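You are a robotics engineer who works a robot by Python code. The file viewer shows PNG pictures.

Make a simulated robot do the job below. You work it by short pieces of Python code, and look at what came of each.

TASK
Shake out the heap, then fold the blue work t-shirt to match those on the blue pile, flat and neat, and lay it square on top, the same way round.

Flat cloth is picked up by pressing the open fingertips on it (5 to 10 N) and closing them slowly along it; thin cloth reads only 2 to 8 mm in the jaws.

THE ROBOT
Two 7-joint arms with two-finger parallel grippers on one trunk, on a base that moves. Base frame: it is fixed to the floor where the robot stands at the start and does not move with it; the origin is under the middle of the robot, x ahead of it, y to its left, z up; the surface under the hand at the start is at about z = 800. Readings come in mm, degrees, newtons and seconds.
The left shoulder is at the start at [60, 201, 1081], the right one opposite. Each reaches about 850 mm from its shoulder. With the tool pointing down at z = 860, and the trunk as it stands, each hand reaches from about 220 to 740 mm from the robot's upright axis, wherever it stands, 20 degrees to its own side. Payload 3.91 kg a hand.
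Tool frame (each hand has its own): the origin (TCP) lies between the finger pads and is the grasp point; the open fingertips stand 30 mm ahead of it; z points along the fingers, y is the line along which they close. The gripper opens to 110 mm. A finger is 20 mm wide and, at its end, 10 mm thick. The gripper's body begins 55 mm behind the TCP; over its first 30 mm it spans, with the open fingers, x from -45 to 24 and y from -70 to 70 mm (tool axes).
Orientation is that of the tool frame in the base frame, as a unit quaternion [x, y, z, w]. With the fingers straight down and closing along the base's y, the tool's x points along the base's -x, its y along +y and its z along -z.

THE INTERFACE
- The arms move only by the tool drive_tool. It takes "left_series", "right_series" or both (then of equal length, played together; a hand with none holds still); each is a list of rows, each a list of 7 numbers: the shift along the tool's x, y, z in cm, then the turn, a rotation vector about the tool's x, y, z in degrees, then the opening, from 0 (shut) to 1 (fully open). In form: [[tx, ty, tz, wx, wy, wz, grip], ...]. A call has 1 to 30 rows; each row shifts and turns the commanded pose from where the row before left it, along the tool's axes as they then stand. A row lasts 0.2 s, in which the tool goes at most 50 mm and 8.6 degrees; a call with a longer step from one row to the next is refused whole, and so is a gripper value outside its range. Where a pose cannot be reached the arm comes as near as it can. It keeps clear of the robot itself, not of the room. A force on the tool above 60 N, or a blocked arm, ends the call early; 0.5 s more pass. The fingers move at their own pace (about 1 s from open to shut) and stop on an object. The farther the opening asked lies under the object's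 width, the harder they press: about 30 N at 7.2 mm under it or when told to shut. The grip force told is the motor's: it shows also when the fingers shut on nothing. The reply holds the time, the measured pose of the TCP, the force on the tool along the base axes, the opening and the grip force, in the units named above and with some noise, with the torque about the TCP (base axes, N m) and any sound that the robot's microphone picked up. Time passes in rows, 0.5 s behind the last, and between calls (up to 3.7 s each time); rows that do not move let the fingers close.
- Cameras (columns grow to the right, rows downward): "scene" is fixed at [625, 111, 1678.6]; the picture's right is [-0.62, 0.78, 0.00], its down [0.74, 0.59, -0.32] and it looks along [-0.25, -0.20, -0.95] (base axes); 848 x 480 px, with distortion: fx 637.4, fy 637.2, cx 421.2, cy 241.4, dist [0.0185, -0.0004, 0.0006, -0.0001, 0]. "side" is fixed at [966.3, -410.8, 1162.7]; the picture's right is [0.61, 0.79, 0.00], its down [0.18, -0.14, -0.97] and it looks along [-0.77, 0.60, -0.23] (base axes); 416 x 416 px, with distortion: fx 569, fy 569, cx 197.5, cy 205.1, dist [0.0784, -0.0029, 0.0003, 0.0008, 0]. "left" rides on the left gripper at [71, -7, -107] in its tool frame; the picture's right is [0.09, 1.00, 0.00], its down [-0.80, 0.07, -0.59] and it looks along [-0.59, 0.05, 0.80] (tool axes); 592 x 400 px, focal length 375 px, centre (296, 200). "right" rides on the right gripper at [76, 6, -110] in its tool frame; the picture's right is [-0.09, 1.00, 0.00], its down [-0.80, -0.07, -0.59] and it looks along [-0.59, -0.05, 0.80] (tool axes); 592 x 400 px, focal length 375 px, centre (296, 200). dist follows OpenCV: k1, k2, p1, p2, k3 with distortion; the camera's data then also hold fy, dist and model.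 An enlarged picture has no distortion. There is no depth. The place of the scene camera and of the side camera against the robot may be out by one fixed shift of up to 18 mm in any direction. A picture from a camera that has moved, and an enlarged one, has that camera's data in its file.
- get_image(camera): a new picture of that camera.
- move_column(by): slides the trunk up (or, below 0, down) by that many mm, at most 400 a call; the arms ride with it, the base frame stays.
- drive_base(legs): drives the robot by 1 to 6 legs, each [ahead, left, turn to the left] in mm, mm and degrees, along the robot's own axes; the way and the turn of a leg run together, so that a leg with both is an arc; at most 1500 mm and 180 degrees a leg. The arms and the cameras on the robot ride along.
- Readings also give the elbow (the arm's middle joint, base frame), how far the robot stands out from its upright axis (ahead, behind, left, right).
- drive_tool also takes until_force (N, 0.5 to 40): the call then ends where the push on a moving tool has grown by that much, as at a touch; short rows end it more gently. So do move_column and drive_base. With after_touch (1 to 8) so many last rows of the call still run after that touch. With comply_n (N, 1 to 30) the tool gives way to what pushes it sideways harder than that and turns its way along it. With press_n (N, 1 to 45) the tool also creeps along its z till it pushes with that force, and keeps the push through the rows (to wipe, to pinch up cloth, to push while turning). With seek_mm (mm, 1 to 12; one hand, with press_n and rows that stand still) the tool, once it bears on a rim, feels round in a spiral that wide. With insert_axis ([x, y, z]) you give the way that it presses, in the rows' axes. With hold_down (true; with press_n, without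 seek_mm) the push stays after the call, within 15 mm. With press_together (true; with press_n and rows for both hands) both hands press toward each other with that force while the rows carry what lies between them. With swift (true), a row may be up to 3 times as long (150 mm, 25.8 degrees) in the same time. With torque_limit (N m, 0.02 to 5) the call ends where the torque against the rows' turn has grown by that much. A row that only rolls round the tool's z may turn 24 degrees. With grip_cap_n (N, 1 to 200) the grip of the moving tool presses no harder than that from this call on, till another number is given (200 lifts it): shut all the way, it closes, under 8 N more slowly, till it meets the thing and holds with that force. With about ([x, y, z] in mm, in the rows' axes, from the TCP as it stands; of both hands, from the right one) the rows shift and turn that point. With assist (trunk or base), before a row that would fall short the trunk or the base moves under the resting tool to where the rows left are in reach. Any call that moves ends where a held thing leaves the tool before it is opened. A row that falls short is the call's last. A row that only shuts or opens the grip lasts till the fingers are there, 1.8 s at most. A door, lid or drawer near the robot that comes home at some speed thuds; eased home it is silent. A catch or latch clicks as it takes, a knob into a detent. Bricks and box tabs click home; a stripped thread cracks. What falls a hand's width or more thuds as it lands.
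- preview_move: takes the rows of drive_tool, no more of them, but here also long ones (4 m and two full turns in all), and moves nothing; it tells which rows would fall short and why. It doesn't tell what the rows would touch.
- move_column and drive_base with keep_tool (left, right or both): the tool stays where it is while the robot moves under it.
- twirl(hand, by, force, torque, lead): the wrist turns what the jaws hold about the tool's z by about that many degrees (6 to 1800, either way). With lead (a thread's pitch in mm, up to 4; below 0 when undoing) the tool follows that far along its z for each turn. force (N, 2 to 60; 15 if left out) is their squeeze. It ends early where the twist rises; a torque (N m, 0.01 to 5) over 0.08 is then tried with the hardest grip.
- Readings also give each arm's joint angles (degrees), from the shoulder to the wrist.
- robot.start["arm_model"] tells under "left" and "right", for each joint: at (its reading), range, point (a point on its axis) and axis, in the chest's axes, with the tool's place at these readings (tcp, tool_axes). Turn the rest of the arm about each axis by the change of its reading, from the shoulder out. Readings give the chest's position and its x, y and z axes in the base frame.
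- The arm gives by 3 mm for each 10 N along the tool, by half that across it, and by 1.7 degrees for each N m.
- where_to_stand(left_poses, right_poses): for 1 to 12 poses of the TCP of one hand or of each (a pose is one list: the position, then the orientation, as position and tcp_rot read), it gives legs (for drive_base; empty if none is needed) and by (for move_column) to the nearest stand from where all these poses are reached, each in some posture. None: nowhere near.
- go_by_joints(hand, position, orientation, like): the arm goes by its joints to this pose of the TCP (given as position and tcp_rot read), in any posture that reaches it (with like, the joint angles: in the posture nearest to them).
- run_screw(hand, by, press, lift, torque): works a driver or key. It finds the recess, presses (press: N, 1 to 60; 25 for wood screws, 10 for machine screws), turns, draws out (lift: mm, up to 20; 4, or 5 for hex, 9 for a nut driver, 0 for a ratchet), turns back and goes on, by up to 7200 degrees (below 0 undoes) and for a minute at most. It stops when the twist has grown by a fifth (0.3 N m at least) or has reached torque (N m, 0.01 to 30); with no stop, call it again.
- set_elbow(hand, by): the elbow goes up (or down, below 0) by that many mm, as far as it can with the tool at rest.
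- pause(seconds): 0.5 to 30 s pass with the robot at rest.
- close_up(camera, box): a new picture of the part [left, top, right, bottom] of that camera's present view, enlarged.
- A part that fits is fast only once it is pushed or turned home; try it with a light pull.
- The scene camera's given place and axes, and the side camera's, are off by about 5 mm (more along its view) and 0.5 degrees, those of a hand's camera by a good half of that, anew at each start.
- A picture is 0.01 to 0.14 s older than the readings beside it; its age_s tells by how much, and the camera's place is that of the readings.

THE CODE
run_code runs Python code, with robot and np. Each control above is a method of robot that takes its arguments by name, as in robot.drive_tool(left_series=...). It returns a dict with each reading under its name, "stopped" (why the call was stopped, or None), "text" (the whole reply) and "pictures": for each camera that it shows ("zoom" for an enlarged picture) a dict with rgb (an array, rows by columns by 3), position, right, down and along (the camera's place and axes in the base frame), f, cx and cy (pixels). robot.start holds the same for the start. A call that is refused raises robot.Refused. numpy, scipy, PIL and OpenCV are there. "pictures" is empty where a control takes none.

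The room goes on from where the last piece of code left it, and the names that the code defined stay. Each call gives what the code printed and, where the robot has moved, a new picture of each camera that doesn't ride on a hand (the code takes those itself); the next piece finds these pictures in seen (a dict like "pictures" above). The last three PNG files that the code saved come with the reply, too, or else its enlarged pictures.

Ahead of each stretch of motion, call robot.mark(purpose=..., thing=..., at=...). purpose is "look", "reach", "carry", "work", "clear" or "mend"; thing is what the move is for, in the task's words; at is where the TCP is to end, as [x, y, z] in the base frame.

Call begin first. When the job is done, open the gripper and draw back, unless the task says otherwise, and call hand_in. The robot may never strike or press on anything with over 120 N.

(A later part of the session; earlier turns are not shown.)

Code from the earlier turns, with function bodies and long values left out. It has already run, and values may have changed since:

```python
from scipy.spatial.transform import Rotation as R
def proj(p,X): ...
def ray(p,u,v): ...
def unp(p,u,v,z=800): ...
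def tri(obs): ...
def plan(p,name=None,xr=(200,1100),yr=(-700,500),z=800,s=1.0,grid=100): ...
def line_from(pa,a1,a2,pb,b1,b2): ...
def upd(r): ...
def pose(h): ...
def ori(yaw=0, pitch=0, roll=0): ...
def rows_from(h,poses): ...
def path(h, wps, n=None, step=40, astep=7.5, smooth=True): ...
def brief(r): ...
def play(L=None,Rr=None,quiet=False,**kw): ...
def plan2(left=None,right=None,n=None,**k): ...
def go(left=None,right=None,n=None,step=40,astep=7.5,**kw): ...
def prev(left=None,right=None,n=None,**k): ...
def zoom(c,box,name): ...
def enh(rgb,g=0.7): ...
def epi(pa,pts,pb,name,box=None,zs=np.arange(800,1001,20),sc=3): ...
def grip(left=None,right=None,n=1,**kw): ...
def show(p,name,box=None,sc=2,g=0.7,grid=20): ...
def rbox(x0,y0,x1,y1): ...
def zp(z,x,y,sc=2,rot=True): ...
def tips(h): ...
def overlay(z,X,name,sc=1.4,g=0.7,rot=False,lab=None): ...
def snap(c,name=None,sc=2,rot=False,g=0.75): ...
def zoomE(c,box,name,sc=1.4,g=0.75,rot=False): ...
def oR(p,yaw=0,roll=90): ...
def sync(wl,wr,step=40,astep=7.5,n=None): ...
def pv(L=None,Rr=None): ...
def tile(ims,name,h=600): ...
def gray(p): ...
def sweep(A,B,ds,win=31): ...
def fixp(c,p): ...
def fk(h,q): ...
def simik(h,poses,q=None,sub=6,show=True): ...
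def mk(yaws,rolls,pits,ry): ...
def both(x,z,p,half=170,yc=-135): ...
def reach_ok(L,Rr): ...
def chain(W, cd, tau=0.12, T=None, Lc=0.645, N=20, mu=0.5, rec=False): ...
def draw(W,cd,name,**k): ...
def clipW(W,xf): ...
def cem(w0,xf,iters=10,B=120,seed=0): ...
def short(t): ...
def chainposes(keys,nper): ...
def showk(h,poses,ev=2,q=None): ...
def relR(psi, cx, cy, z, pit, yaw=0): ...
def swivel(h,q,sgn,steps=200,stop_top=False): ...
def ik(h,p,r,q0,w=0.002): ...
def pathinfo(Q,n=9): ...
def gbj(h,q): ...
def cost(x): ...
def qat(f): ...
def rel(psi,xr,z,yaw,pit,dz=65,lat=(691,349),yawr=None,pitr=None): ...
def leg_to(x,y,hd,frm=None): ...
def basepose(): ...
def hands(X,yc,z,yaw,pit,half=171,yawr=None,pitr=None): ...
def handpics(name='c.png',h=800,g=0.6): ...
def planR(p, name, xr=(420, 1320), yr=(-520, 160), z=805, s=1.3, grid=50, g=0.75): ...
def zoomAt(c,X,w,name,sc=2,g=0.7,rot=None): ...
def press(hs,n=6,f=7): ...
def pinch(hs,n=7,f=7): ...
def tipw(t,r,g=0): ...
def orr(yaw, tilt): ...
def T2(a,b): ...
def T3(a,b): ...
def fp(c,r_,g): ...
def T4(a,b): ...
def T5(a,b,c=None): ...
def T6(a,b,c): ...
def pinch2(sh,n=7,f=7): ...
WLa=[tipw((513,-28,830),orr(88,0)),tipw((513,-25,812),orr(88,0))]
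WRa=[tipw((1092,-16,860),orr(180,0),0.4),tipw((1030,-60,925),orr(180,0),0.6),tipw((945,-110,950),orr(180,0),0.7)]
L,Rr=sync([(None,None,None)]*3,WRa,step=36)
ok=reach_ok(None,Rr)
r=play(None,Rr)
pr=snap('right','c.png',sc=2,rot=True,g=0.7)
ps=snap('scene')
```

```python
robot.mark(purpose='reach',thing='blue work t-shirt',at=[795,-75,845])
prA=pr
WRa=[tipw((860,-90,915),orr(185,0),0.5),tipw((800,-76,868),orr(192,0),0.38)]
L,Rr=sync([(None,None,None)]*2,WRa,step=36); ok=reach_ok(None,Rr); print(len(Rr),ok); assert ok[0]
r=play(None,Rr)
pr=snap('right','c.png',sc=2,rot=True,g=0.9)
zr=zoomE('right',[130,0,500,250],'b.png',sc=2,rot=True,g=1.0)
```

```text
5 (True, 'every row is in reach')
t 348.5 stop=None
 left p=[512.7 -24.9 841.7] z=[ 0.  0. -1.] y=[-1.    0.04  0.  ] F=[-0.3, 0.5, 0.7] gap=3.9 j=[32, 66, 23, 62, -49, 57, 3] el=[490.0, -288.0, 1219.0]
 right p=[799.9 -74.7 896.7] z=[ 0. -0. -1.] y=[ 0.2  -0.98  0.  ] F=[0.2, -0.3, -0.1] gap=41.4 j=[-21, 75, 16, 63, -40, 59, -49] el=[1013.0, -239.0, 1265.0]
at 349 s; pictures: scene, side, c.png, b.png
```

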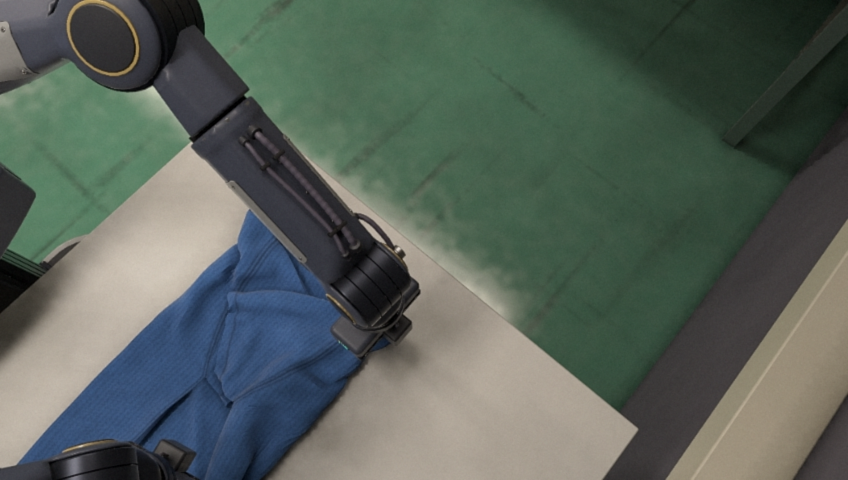

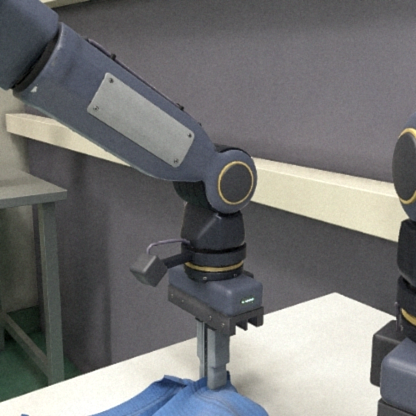

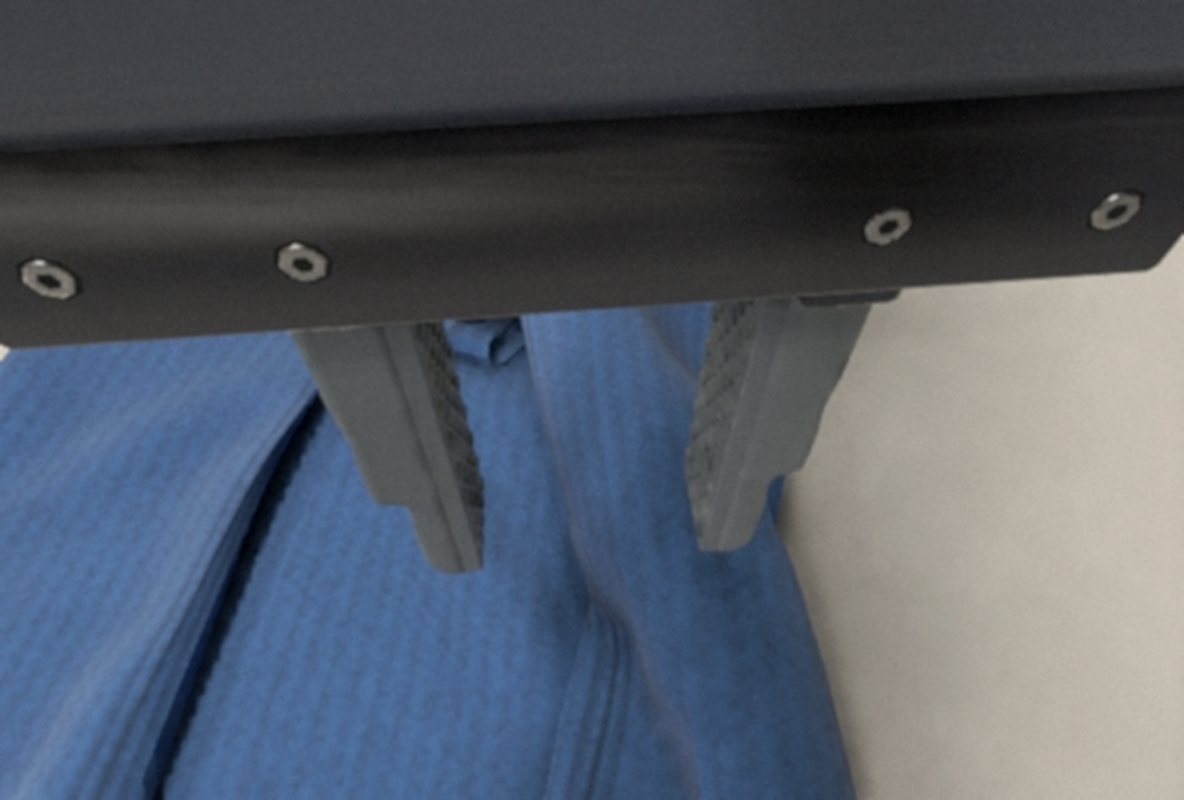

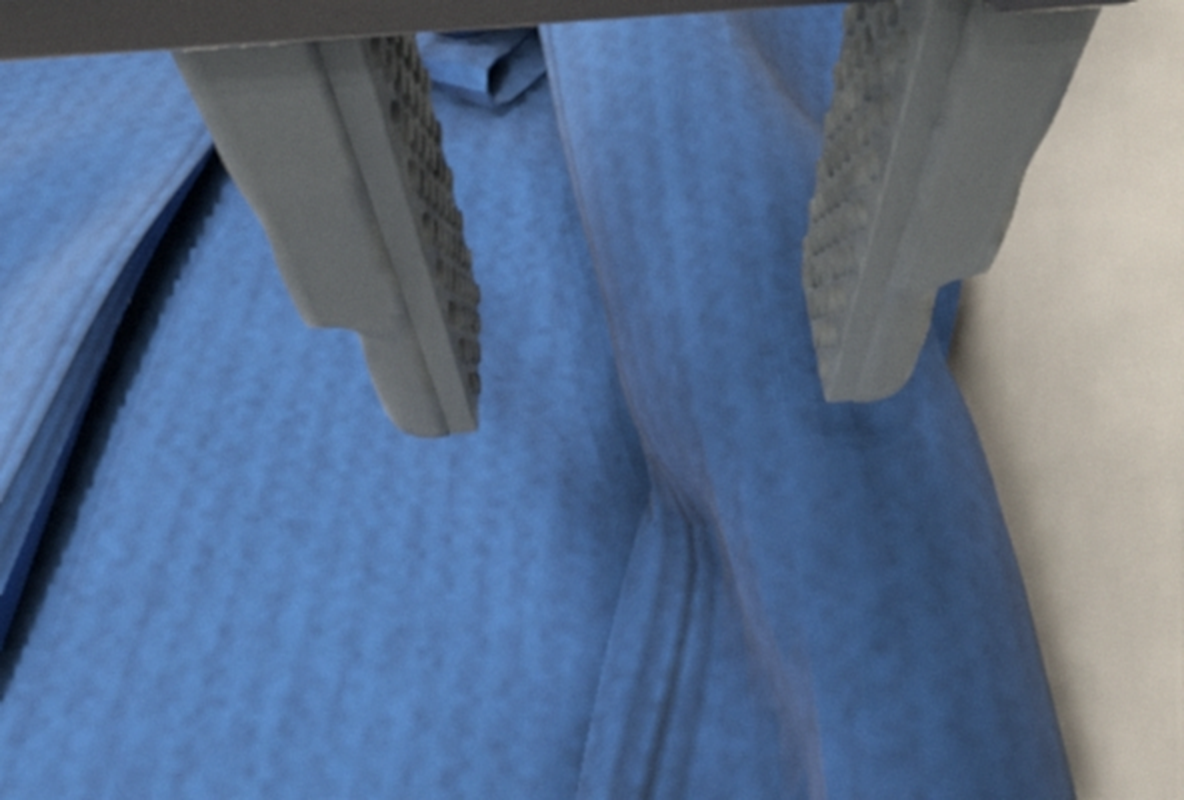

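```python
X,e=tri([zp(zr,688,515,2,True),zp(prA,660,372,2,True)]); print(X,e)
X,e=tri([zp(zr,650,490,2,True),zp(prA,640,385,2,True)]); print(X,e)
for z in (808,815,825,835):
    print(z,[np.round(unp(*zp(zr,*v),z=z)[:2]).astype(int).tolist() for v in [(688,515),(650,490),(610,310),(580,780),(790,720),(990,480),(950,360)]])
# ridge edge seen by the scene camera (a line) against the same edge seen by the right camera
sp=[(760,-100),(790,-85),(740,-108)]
for z in (810,820,830,840):
    a=[np.round(ps['position'][:2]+(np.array(p)-ps['position'][:2])*(z-ps['position'][2])/(814-ps['position'][2])) for p in sp]
    b=[np.round(unp(*zp(zr,*v),z=z)[:2]) for v in [(555,80),(585,220),(610,310),(640,430)]]
    print(z,a,b)
```

```text
[804.39477765 -67.32110047 817.7098173 ] [array([-1.9, -1.2]), array([0.7, 0.3])]
[791.94326289 -74.44876746 792.94541359] [array([-3.1, -2.3]), array([1.3, 0.6])]
808 [[801, -68], [797, -75], [763, -87], [843, -80], [831, -49], [788, -17], [766, -23]]
815 [[803, -68], [800, -75], [767, -86], [844, -80], [832, -50], [791, -19], [770, -25]]
825 [[807, -68], [803, -74], [772, -85], [845, -79], [834, -51], [796, -21], [775, -27]]
835 [[810, -68], [807, -74], [778, -84], [847, -78], [836, -52], [800, -24], [781, -29]]
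810 [array([ 761., -101.]), array([791., -86.]), array([ 741., -109.])] [array([ 710., -106.]), array([745., -94.]), array([764., -86.]), array([787., -78.])]
820 [array([759., -98.]), array([789., -84.]), array([ 739., -106.])] [array([ 718., -104.]), array([751., -93.]), array([770., -85.]), array([791., -77.])]
830 [array([757., -96.]), array([787., -81.]), array([ 738., -104.])] [array([ 726., -102.]), array([758., -91.]), array([775., -84.]), array([796., -77.])]
840 [array([756., -93.]), array([785., -79.]), array([ 736., -101.])] [array([ 735., -100.]), array([764., -90.]), array([781., -83.]), array([800., -76.])]
at 349 s; pictures: none, as the robot has not moved
```

```python
WRa=[tipw((812,-72,840),orr(184,0),0.38),tipw((815,-71,812),orr(180,0),0.38)]
L,Rr=sync([(None,None,None)]*2,WRa,step=16); r=play(None,Rr)
zr=zoomE('right',[130,0,500,250],'b.png',sc=2,rot=True,g=0.9)
```

```text
t 349.8 stop=None
 left p=[512.6 -24.9 841.6] z=[ 0.  0. -1.] y=[-1.    0.04  0.  ] F=[-0.3, 0.3, 1.0] gap=3.9 j=[32, 66, 23, 62, -49, 57, 3] el=[490.0, -288.0, 1219.0]
 right p=[814.9 -70.8 842.5] z=[ 0. -0. -1.] y=[ 0. -1.  0.] F=[-0.1, -0.8, 0.7] gap=41.4 j=[-19, 80, 13, 63, -40, 53, -38] el=[1013.0, -229.0, 1235.0]
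at 350 s; pictures: scene, side, b.png
```

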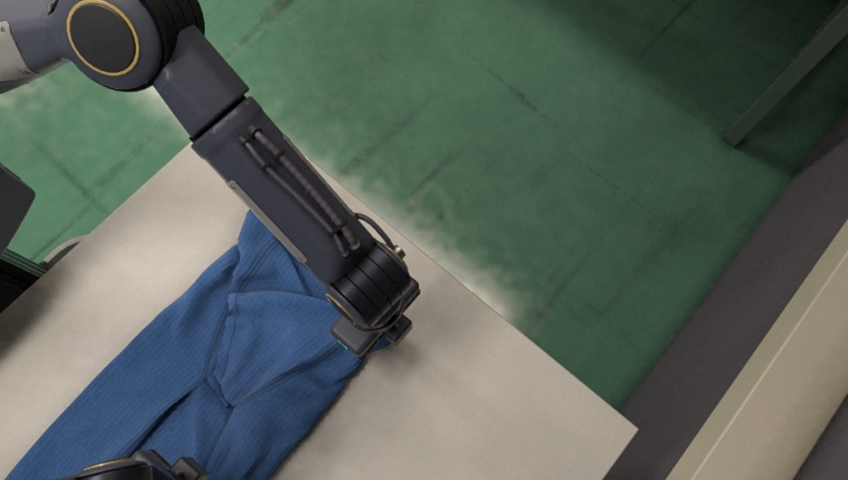

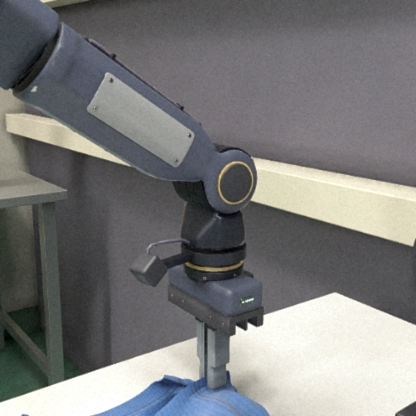

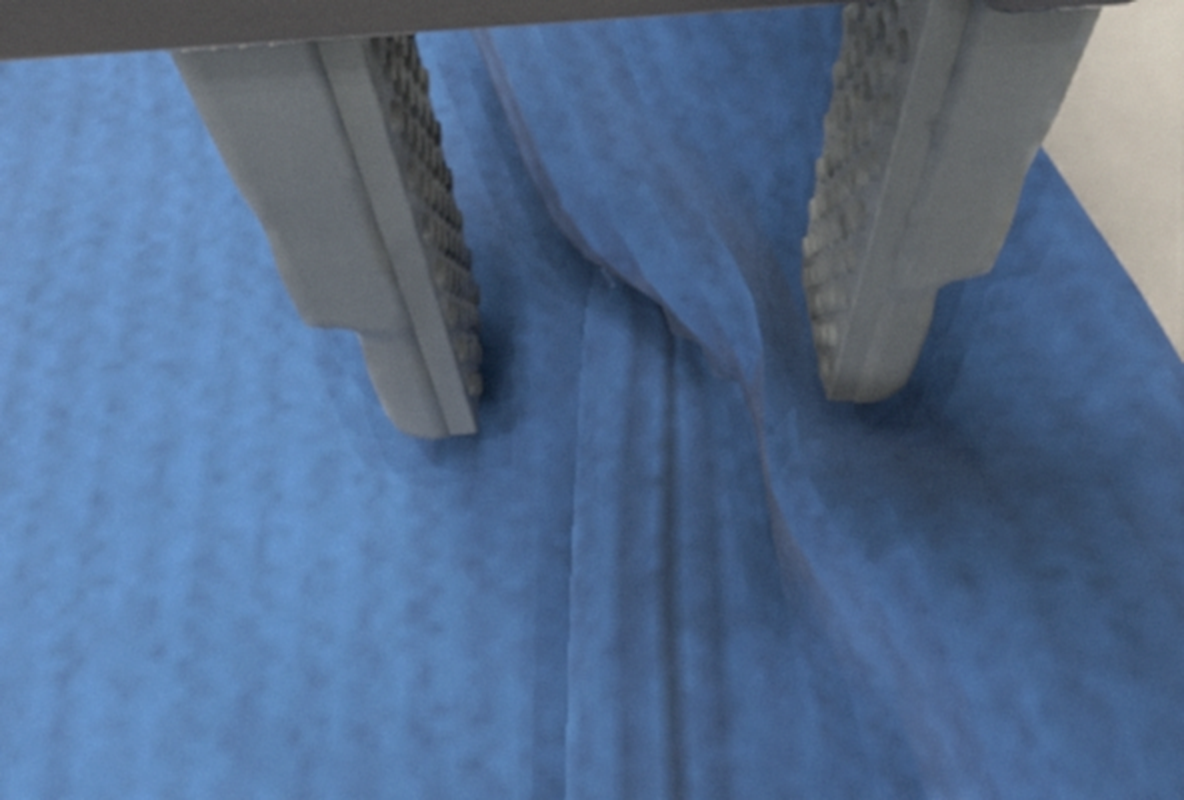

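```python
L,Rr=sync([(None,None,None)],[tipw((817,-71,809.5),orr(180,0),0.38)],n=1)
r=play(None,Rr,quiet=True)
grip(right=0,n=3)
zr=zoomE('right',[130,0,500,250],'b.png',sc=2,rot=True,g=0.9)
```

```text
t 352.6 stop=None
 left p=[512.6 -24.8 841.6] z=[ 0.  0. -1.] y=[-1.    0.04  0.  ] F=[-0.4, 0.6, 0.9] gap=3.9 j=[32, 66, 23, 62, -49, 57, 3] el=[490.0, -288.0, 1219.0]
 right p=[817.  -71.4 839.7] z=[ 0. -0. -1.] y=[ 0. -1.  0.] F=[0.3, -0.6, 0.2] gap=2.5 j=[-18, 80, 13, 63, -41, 53, -38] el=[1013.0, -229.0, 1234.0]
at 353 s; pictures: scene, side, b.png
```

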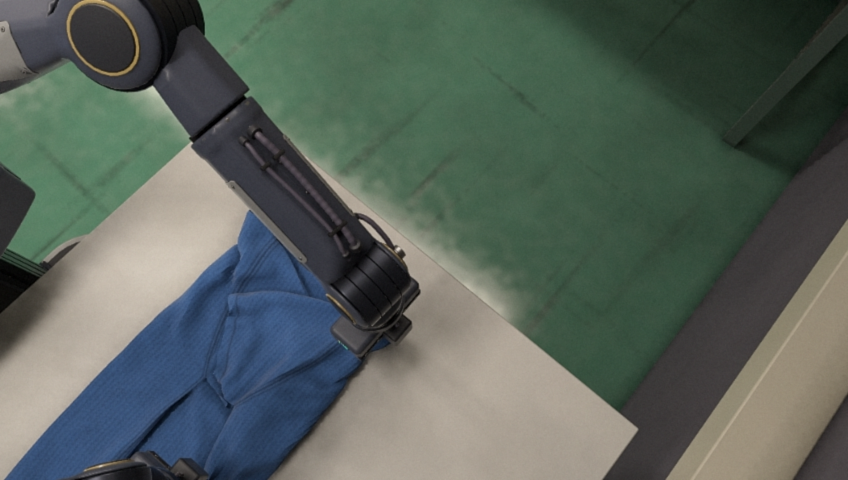

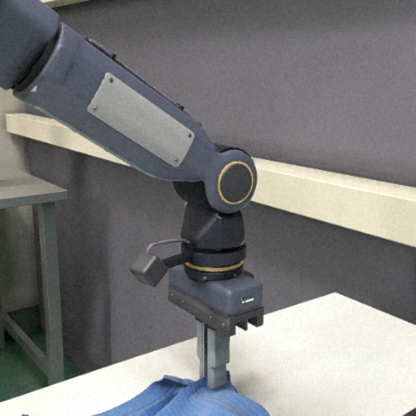

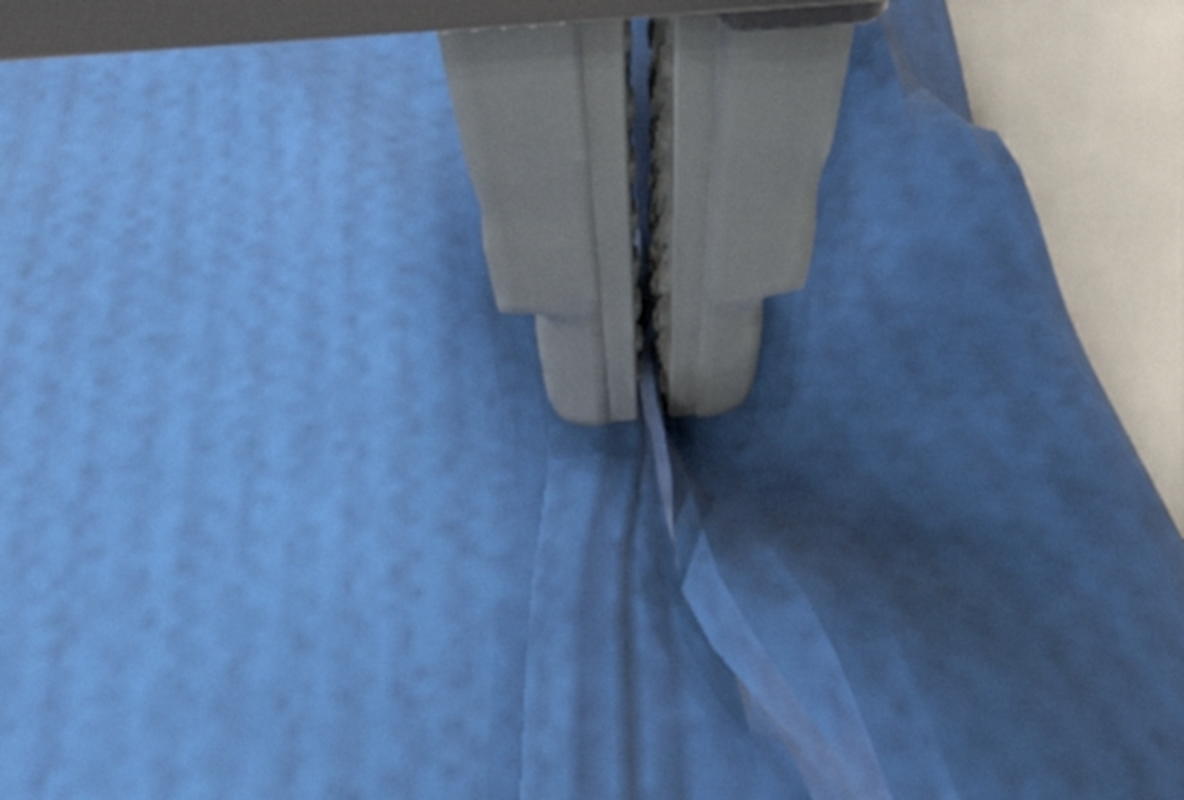

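```python
robot.mark(purpose='work',thing='blue work t-shirt',at=[819,-96,848])
L,Rr=sync([(None,None,None)]*2,[tipw((818,-78,826),orr(180,-2)),tipw((819,-95,822),orr(180,-6))],step=10)
r=play(None,Rr)
zr=zoomE('right',[80,0,592,346],'b.png',sc=2,rot=True,g=0.9)
ps=snap('scene'); planR(ps,'a.png',xr=(500,970),yr=(-350,100),z=814,s=2,grid=25)
pr=snap('right'); print([np.round(unp(pr,u,v,812)[:2]) for u,v in [(100,50)]])
planR(pr,'c.png',xr=(680,900),yr=(-220,50),z=812,s=3,grid=25,g=0.8)
```

```text
t 354.1 stop=None
 left p=[512.6 -24.7 841.5] z=[ 0.  0. -1.] y=[-1.    0.04  0.  ] F=[-0.2, 0.3, 0.8] gap=3.9 j=[32, 66, 23, 62, -49, 57, 3] el=[490.0, -288.0, 1219.0]
 right p=[819.7 -98.7 851.3] z=[-0.    0.11 -0.99] y=[-0.   -0.99 -0.11] F=[0.2, -0.5, -0.2] gap=2.5 j=[-23, 74, 8, 77, -45, 42, -28] el=[1007.0, -246.0, 1276.0]
[array([860., -17.])]
at 354 s; pictures: scene, side, b.png, a.png, c.png
```

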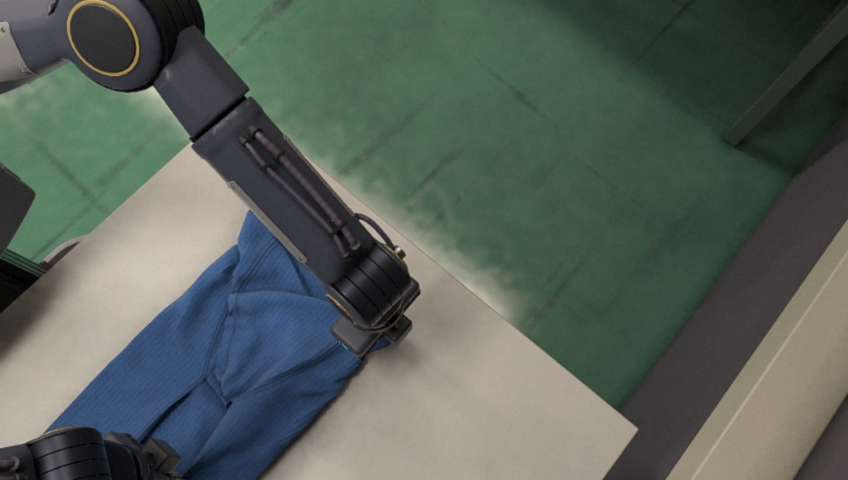

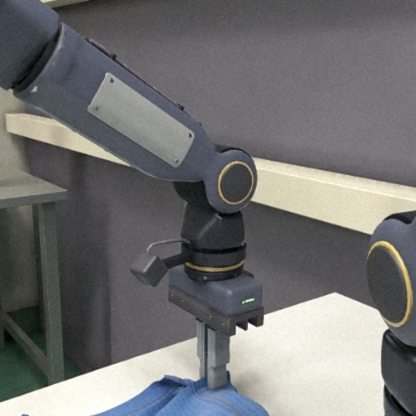

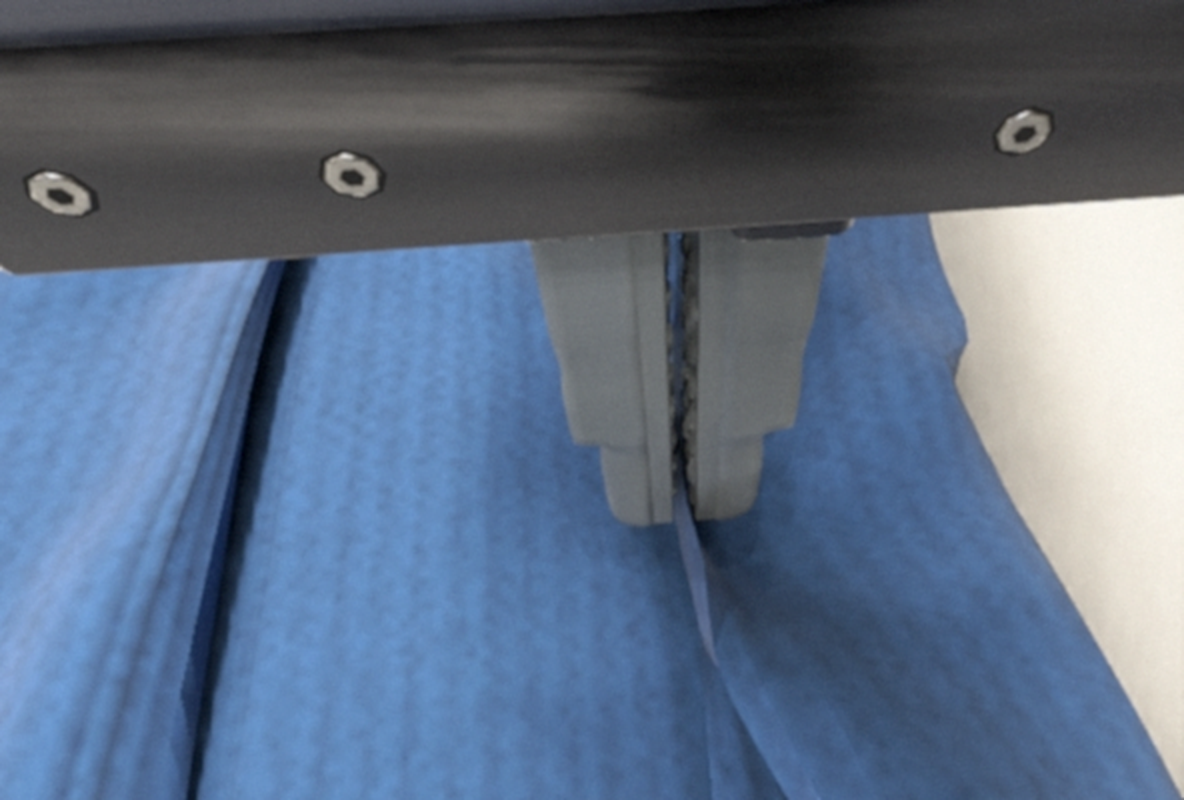

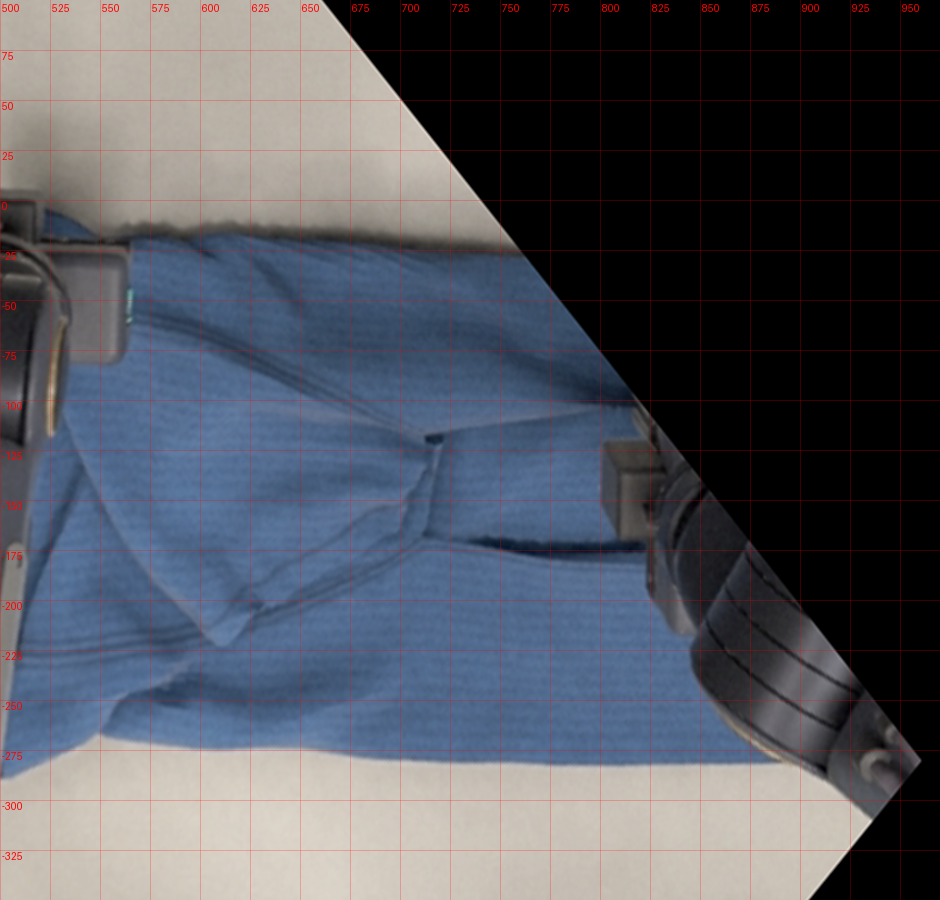

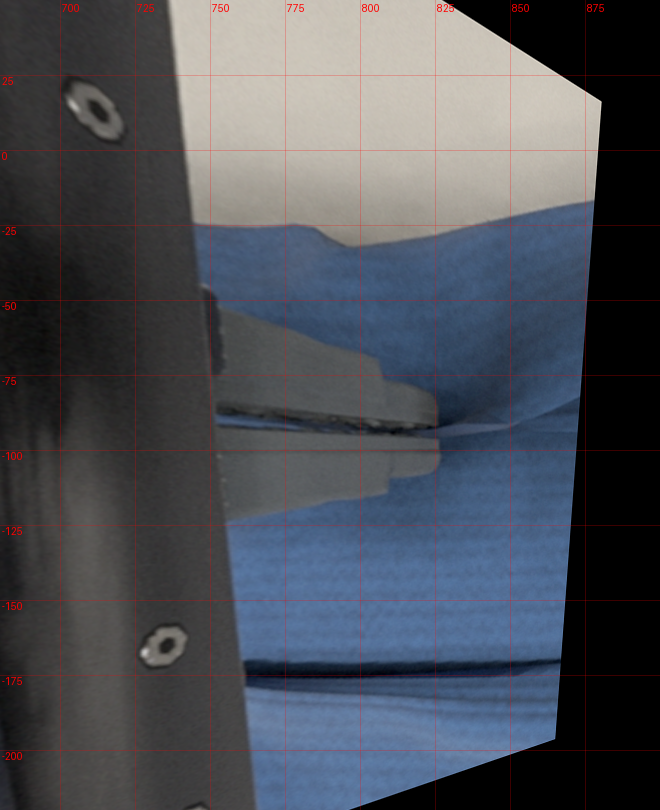

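```python
L,Rr=sync([(None,None,None)]*2,[tipw((819,-84,826),orr(180,-4)),tipw((819,-74,816),orr(180,-4))],step=8)
r=play(None,Rr)
zr=zoomE('right',[80,0,592,346],'b.png',sc=2,rot=True,g=0.9)
ps=snap('scene'); planR(ps,'a.png',xr=(500,970),yr=(-350,100),z=814,s=2,grid=25)
pr=snap('right')
planR(pr,'c.png',xr=(680,900),yr=(-220,50),z=812,s=3,grid=25,g=0.8)
```

```text
t 355.2 stop=None
 left p=[512.6 -24.8 841.6] z=[ 0.  0. -1.] y=[-1.    0.04  0.  ] F=[-0.3, 0.5, 0.6] gap=3.9 j=[32, 66, 23, 62, -49, 57, 3] el=[490.0, -288.0, 1219.0]
 right p=[818.9 -75.9 846.2] z=[-0.    0.07 -1.  ] y=[-0.   -1.   -0.07] F=[0.2, -0.6, 0.3] gap=2.5 j=[-20, 77, 10, 69, -43, 47, -34] el=[1012.0, -235.0, 1254.0]
at 355 s; pictures: scene, side, b.png, a.png, c.png
```

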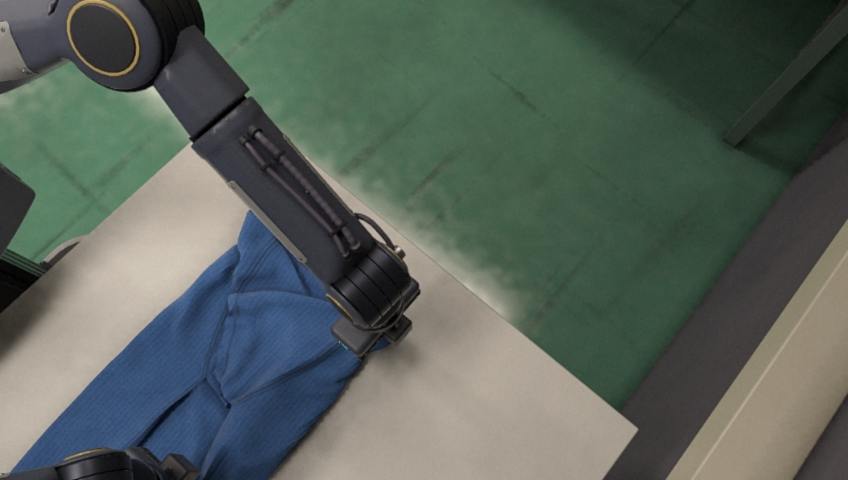

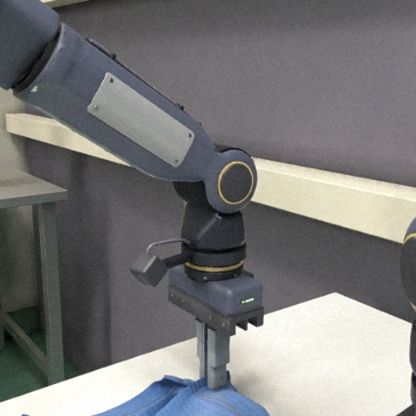

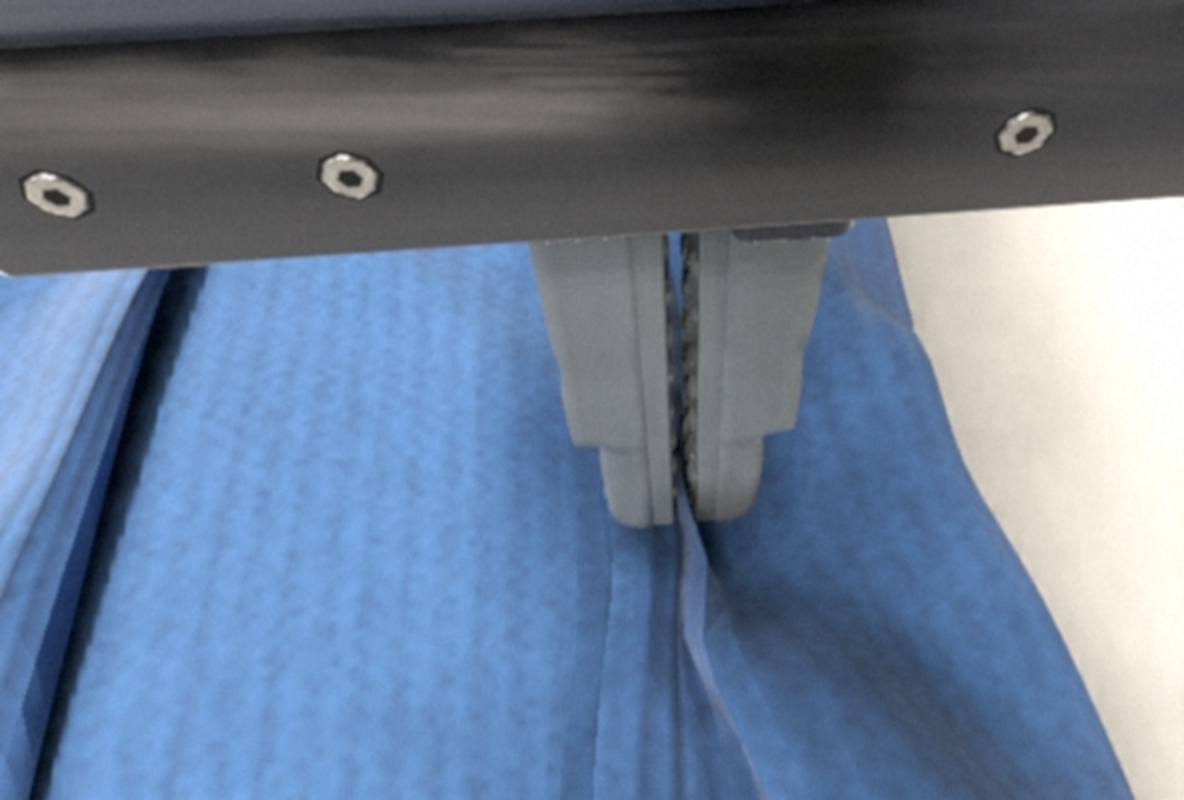

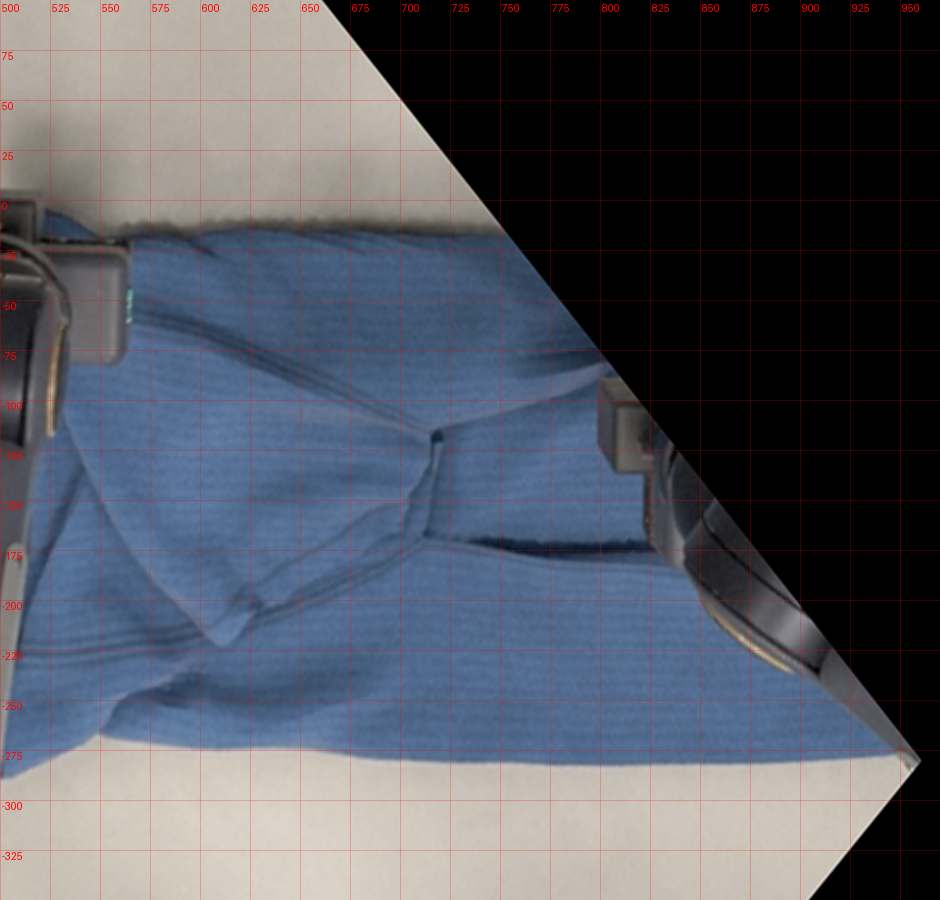

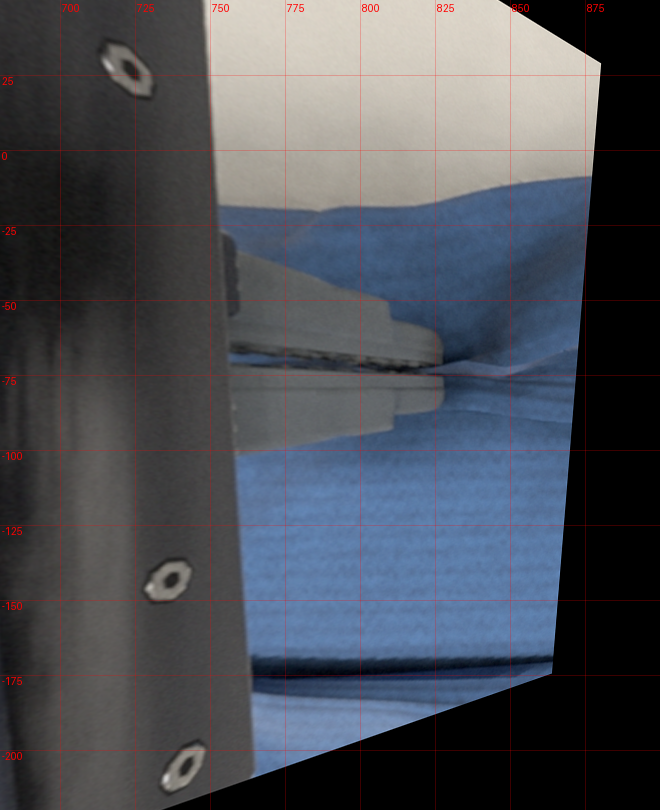

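```python
robot.mark(purpose='clear',thing='blue work t-shirt',at=[790,-150,930])
grip(right=0.3)
d=np.array([135.,0,0])
for yaw in (90,270):
    WLa=[tipw(np.array((513,-25,812))+d*0.5,orr(88,0)),tipw(np.array((513,-25,812))+d,orr(88,0)),tipw(np.array((513,-25,812))+d,orr(88,0))]
    WRa=[tipw((800,-130,890),orr(180+(yaw-180)*0.25,0),0.5),tipw(np.array((510,-255,890))+d,orr(yaw,0),0.53),tipw(np.array((510,-255,805))+d,orr(yaw,0),0.53)]
    L,Rr=sync(WLa,WRa,step=40,astep=8.4); print(yaw,len(L),reach_ok(L,Rr)); showk('right',Rr,ev=3); 
showk('left',L,ev=5);
```

```text
t 356.2 stop=None
 left p=[512.6 -24.8 841.6] z=[ 0.  0. -1.] y=[-1.    0.04  0.  ] F=[-0.3, 0.3, 0.6] gap=3.9 j=[32, 66, 23, 62, -49, 57, 3] el=[490.0, -288.0, 1219.0]
 right p=[818.4 -76.  846. ] z=[-0.    0.07 -1.  ] y=[-0.   -1.   -0.07] F=[0.1, -0.8, 0.0] gap=33.3 j=[-20, 77, 10, 69, -43, 47, -34] el=[1011.0, -235.0, 1253.0]
90 13 (True, 'every row is in reach')
[-28  67   9  78 -33  52  -8] el [ 107  336 1318] tcp [-100  469  920]
[-39  69   5  77 -26  50  21] el [  53  306 1324] tcp [-157  423  920]
[-50  73   1  74 -18  51  48] el [   2  269 1323] tcp [-214  376  920]
[-55  81  -2  69 -13  48  65] el [ -40  250 1289] tcp [-250  348  875]
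270 13 (True, 'every row is in reach')
[-22  68  19  78 -43  56 -52] el [ 130  352 1301] tcp [-100  469  920]
[-27  72  24  77 -47  58 -66] el [  95  346 1292] tcp [-157  423  920]
[-33  77  29  74 -51  61 -83] el [  55  336 1277] tcp [-214  376  920]
[-37  85  30  69 -55  59 -94] el [  18  330 1239] tcp [-250  348  875]
[ 24  66  22  69 -51  54  15] el [-371  337 1231] tcp [-295  578  842]
[ 20  66  21  70 -52  53  21] el [-351  347 1234] tcp [-254  578  842]
at 356 s; pictures: scene, side
```

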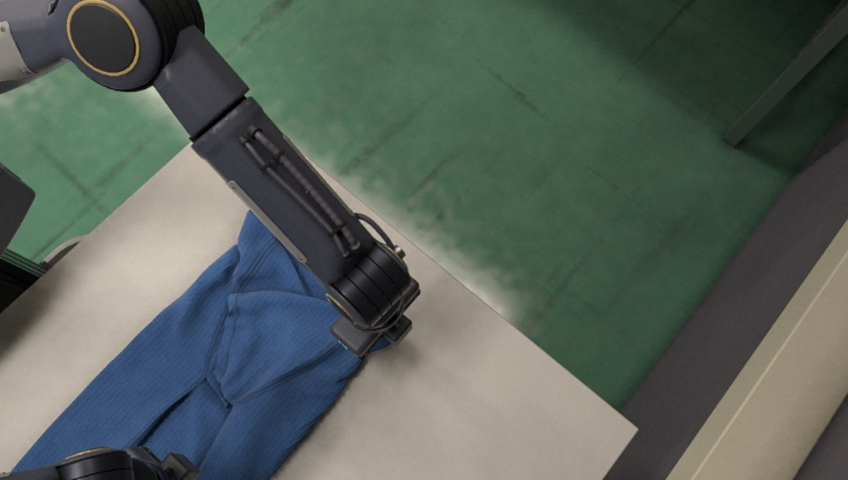

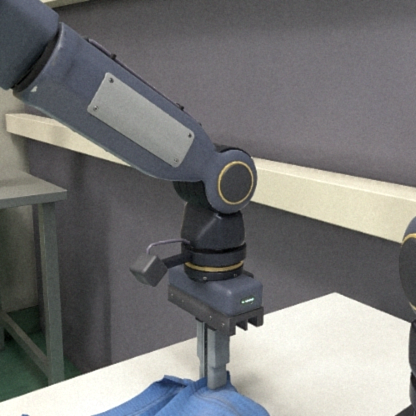

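```python
def oy(yaw,t): # tilt t>0: fingers toward +x
    return R.from_euler('y',-t,degrees=True)*ori(yaw)
print(oy(90,30).apply([0,0,1]))
bx=basepose()[0]
def rel(x,b): return x-b+bx
for yr in (90,270):
    WLa=[tipw((rel(513,760),-25,812),oy(88,0)),tipw((rel(513,760),-25,812),oy(88,0)),tipw((rel(795,760),-25,1090),oy(90,0)),tipw((rel(795,1040),-25,1090),oy(90,0)),tipw((rel(1085,1040),-25,830),oy(90,-35))]
    WRa=[tipw((rel(510,760),-255,890),oy(yr,0),0.53),tipw((rel(510,760),-255,805),oy(yr,0),0.53),tipw((rel(795,760),-255,1090),oy(yr,0)),tipw((rel(795,1040),-255,1090),oy(yr,0)),tipw((rel(1085,1040),-255,830),oy(yr,-35))]
    L,Rr=sync(WLa,WRa,n=30,step=40,astep=25); print(yr,reach_ok(L,Rr)); showk('right',Rr,ev=2); 
print(); showk('left',L,ev=2);
```

```text
[ 0.5        0.        -0.8660254]
90 (False, 'left hand would fall short: row 30 (row 30: joint 4 at its end (1 is at the shoulder); short by 11.0 mm and 1.0 degrees; no clear posture reaches the last pose from here; it does with the base 0.0 mm ahead and -100.0 to the left and the trunk moved by -150.0; with assist the robot looks for a place from which the rows are in reach)')
[-33  75   6  73 -33  48   4] el [  57  333 1286] tcp [-140  461  873]
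[-47  75   2  72 -21  50  40] el [   5  284 1308] tcp [-204  395  900]
[-55  78  -2  69 -13  50  65] el [ -35  248 1300] tcp [-251  348  894]
[-54  79  -3  74 -14  43  65] el [ -32  257 1294] tcp [-225  348  861]
[-51  64  -4  91 -15  42  62] el [  28  250 1365] tcp [-157  348  929]
[-48  48  -4 102 -16  46  58] el [  99  229 1420] tcp [-89 348 996]
[-44  33  -5 108 -16  54  52] el [ 175  193 1455] tcp [ -22  348 1064]
[-43  23  -5 108 -16  63  47] el [ 222  159 1467] tcp [  18  348 1120]
[-49  35  -2  95 -13  65  55] el [ 156  187 1455] tcp [ -78  348 1120]
[-55  48   0  78 -12  71  61] el [  84  204 1428] tcp [-174  348 1120]
[-57  56   1  69 -11  71  63] el [  44  213 1403] tcp [-228  348 1105]
[-48  47   1  95 -10  46  57] el [ 105  226 1424] tcp [-156  348 1042]
[-33  44   4 113 -10  24  46] el [ 159  259 1415] tcp [-83 348 980]
[ -8  48  11 123 -14   8  30] el [ 239  312 1367] tcp [-11 348 917]
[ 23  58  19 123 -26   4  15] el [ 362  328 1275] tcp [ 61 348 855]
270 (False, 'left hand would fall short: row 30 (row 30: joint 4 at its end (1 is at the shoulder); short by 11.0 mm and 1.0 degrees; no clear posture reaches the last pose from here; it does with the base 0.0 mm ahead and -100.0 to the left and the trunk moved by -150.0; with assist the robot looks for a place from which the rows are in reach)')
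[-26  76  18  74 -48  51 -54] el [  91  357 1267] tcp [-140  461  873]
[-32  78  26  73 -51  57 -77] el [  58  341 1269] tcp [-204  395  900]
[-37  83  31  69 -54  61 -94] el [  22  328 1250] tcp [-251  348  894]
[-34  84  28  74 -56  56 -92] el [  32  338 1242] tcp [-225  348  861]
[-28  69  30  91 -55  56 -92] el [ 102  340 1308] tcp [-157  348  929]
[-20  54  35 102 -50  59 -96] el [ 177  320 1360] tcp [-89 348 996]
[ -10   40   41  108  -43   65 -105] el [ 251  275 1401] tcp [ -22  348 1064]
[  -3   30   46  108  -36   72 -113] el [ 289  230 1423] tcp [  18  348 1120]
[ -18   42   43   95  -39   75 -103] el [ 216  277 1403] tcp [ -78  348 1120]
[ -31   55   41   78  -42   80 -100] el [ 130  296 1377] tcp [-174  348 1120]
[-37  62  40  69 -43  80 -99] el [  84  299 1354] tcp [-228  348 1105]
[-22  55  40  95 -47  57 -97] el [ 168  317 1363] tcp [-156  348 1042]
[ -8  51  37 113 -55  36 -97] el [ 235  324 1354] tcp [-83 348 980]
[   6   53   28  123  -67   17 -102] el [ 295  329 1327] tcp [-11 348 917]
[  31   61   28  123  -73   11 -121] el [ 395  318 1246] tcp [ 61 348 855]

[ 28  65  22  66 -50  55  10] el [-387  328 1226] tcp [-333  578  842]
[ 23  66  21  69 -51  54  17] el [-365  340 1232] tcp [-284  578  842]
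[ 19  67  21  70 -52  53  22] el [-348  349 1234] tcp [-248  578  842]
[ 16  64  22  72 -51  55  25] el [-336  349 1251] tcp [-222  578  867]
[  8  60  24  73 -48  62  31] el [-303  347 1287] tcp [-155  578  933]
[ -1  58  26  69 -45  70  36] el [-265  344 1312] tcp [-88 578 999]
[-10  59  28  59 -42  80  40] el [-219  342 1325] tcp [ -21  578 1065]
[-17  60  29  48 -41  89  40] el [-183  339 1330] tcp [  18  578 1120]
[ -6  52  29  59 -41  85  34] el [-252  320 1350] tcp [ -78  578 1120]
[  5  46  29  64 -40  84  25] el [-305  297 1359] tcp [-174  578 1120]
[ 10  44  28  66 -41  82  20] el [-327  288 1357] tcp [-228  578 1105]
[  0  52  24  69 -49  78  34] el [-276  325 1337] tcp [-156  578 1042]
[-11  65  19  63 -54  79  44] el [-203  358 1297] tcp [-83 578 980]
[-20  82  15  48 -57  85  49] el [-114  372 1229] tcp [-11 578 917]
[-27  93  14  40 -57  89  54] el [ -53  359 1178] tcp [ 61 578 855]
at 356 s; pictures: scene, side
```

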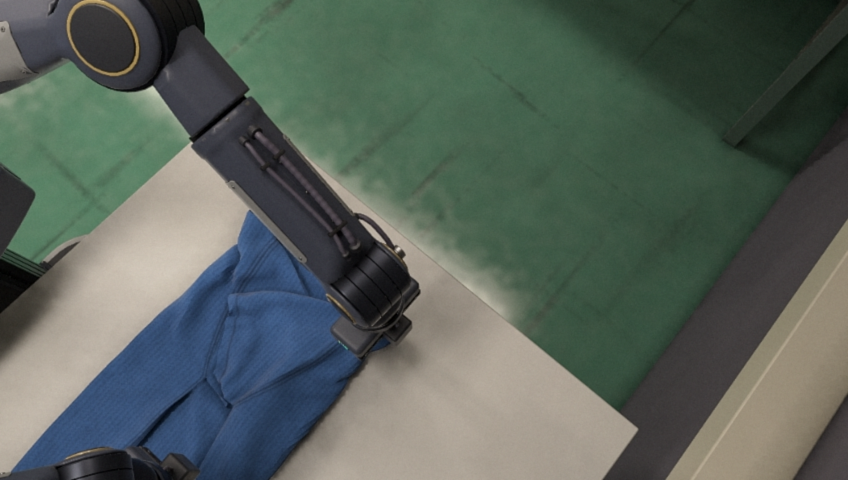

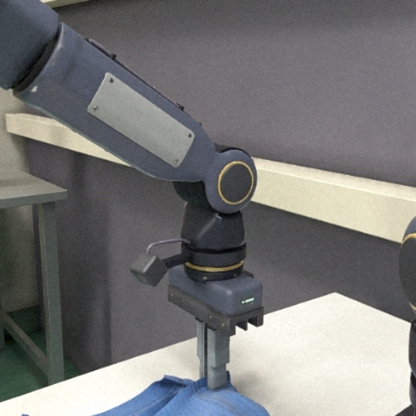

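```python
robot.mark(purpose='reach',thing='blue work t-shirt',at=[503,-250,835])
WRa=[tipw((815,-82,850),orr(178,-2),0.35),tipw((770,-170,905),orr(150,0),0.45),tipw((700,-240,925),orr(115,0),0.53)]
L,Rr=sync([(None,None,None)]*3,WRa,step=38,astep=8); ok=reach_ok(None,Rr); print(len(Rr),ok); assert ok[0]
r=play(None,Rr,quiet=True)
r=upd(robot.drive_base(legs=[[0,135,0]],keep_tool='left')); brief(r); print(basepose(), r['text'][:300]); ax=np.array([*basepose()[:2],0.])
ps=snap('scene'); planR(ps,'a.png',xr=(400,970),yr=(-400,200),z=814,s=1.7,grid=25)
pr=snap('right','c.png',sc=2,rot=True,g=0.8)
```

```text
9 (True, 'every row is in reach')
t 362.0 stop=None
 left p=[511.3 -25.2 841.9] z=[ 0.  0. -1.] y=[-1.    0.04  0.  ] F=[-0.6, 0.5, 0.2] gap=3.9 j=[19, 66, 21, 70, -51, 53, 22] el=[413.0, -257.0, 1235.0]
 right p=[ 563.3 -242.4  955. ] z=[ 0.    0.01 -1.  ] y=[-0.91 -0.42 -0.01] F=[-0.2, -0.3, 0.1] gap=58.5 j=[-50, 65, 2, 81, -19, 51, 41] el=[786.0, -348.0, 1356.0]
(757.8, -604.1, np.float64(90.55580720872514)) t: 362.0
left_position: [511.3, -25.2, 841.9]
left_tcp_rot: [-0.694, 0.72, 0.0, 0.0]
left_force: [-0.6, 0.5, 0.2]
left_torque: [-0.1, -0.05, 0.0]
left_finger_gap: 3.9
left_grip_force: 29.5
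left_joint angles: [19.0, 66.5, 20.8, 70.4, -51.4, 53.2, 21.5]
left_elbow: [413.0, -257.0, 1235.0]
right_positi
at 362 s; pictures: scene, side, a.png, c.png
```

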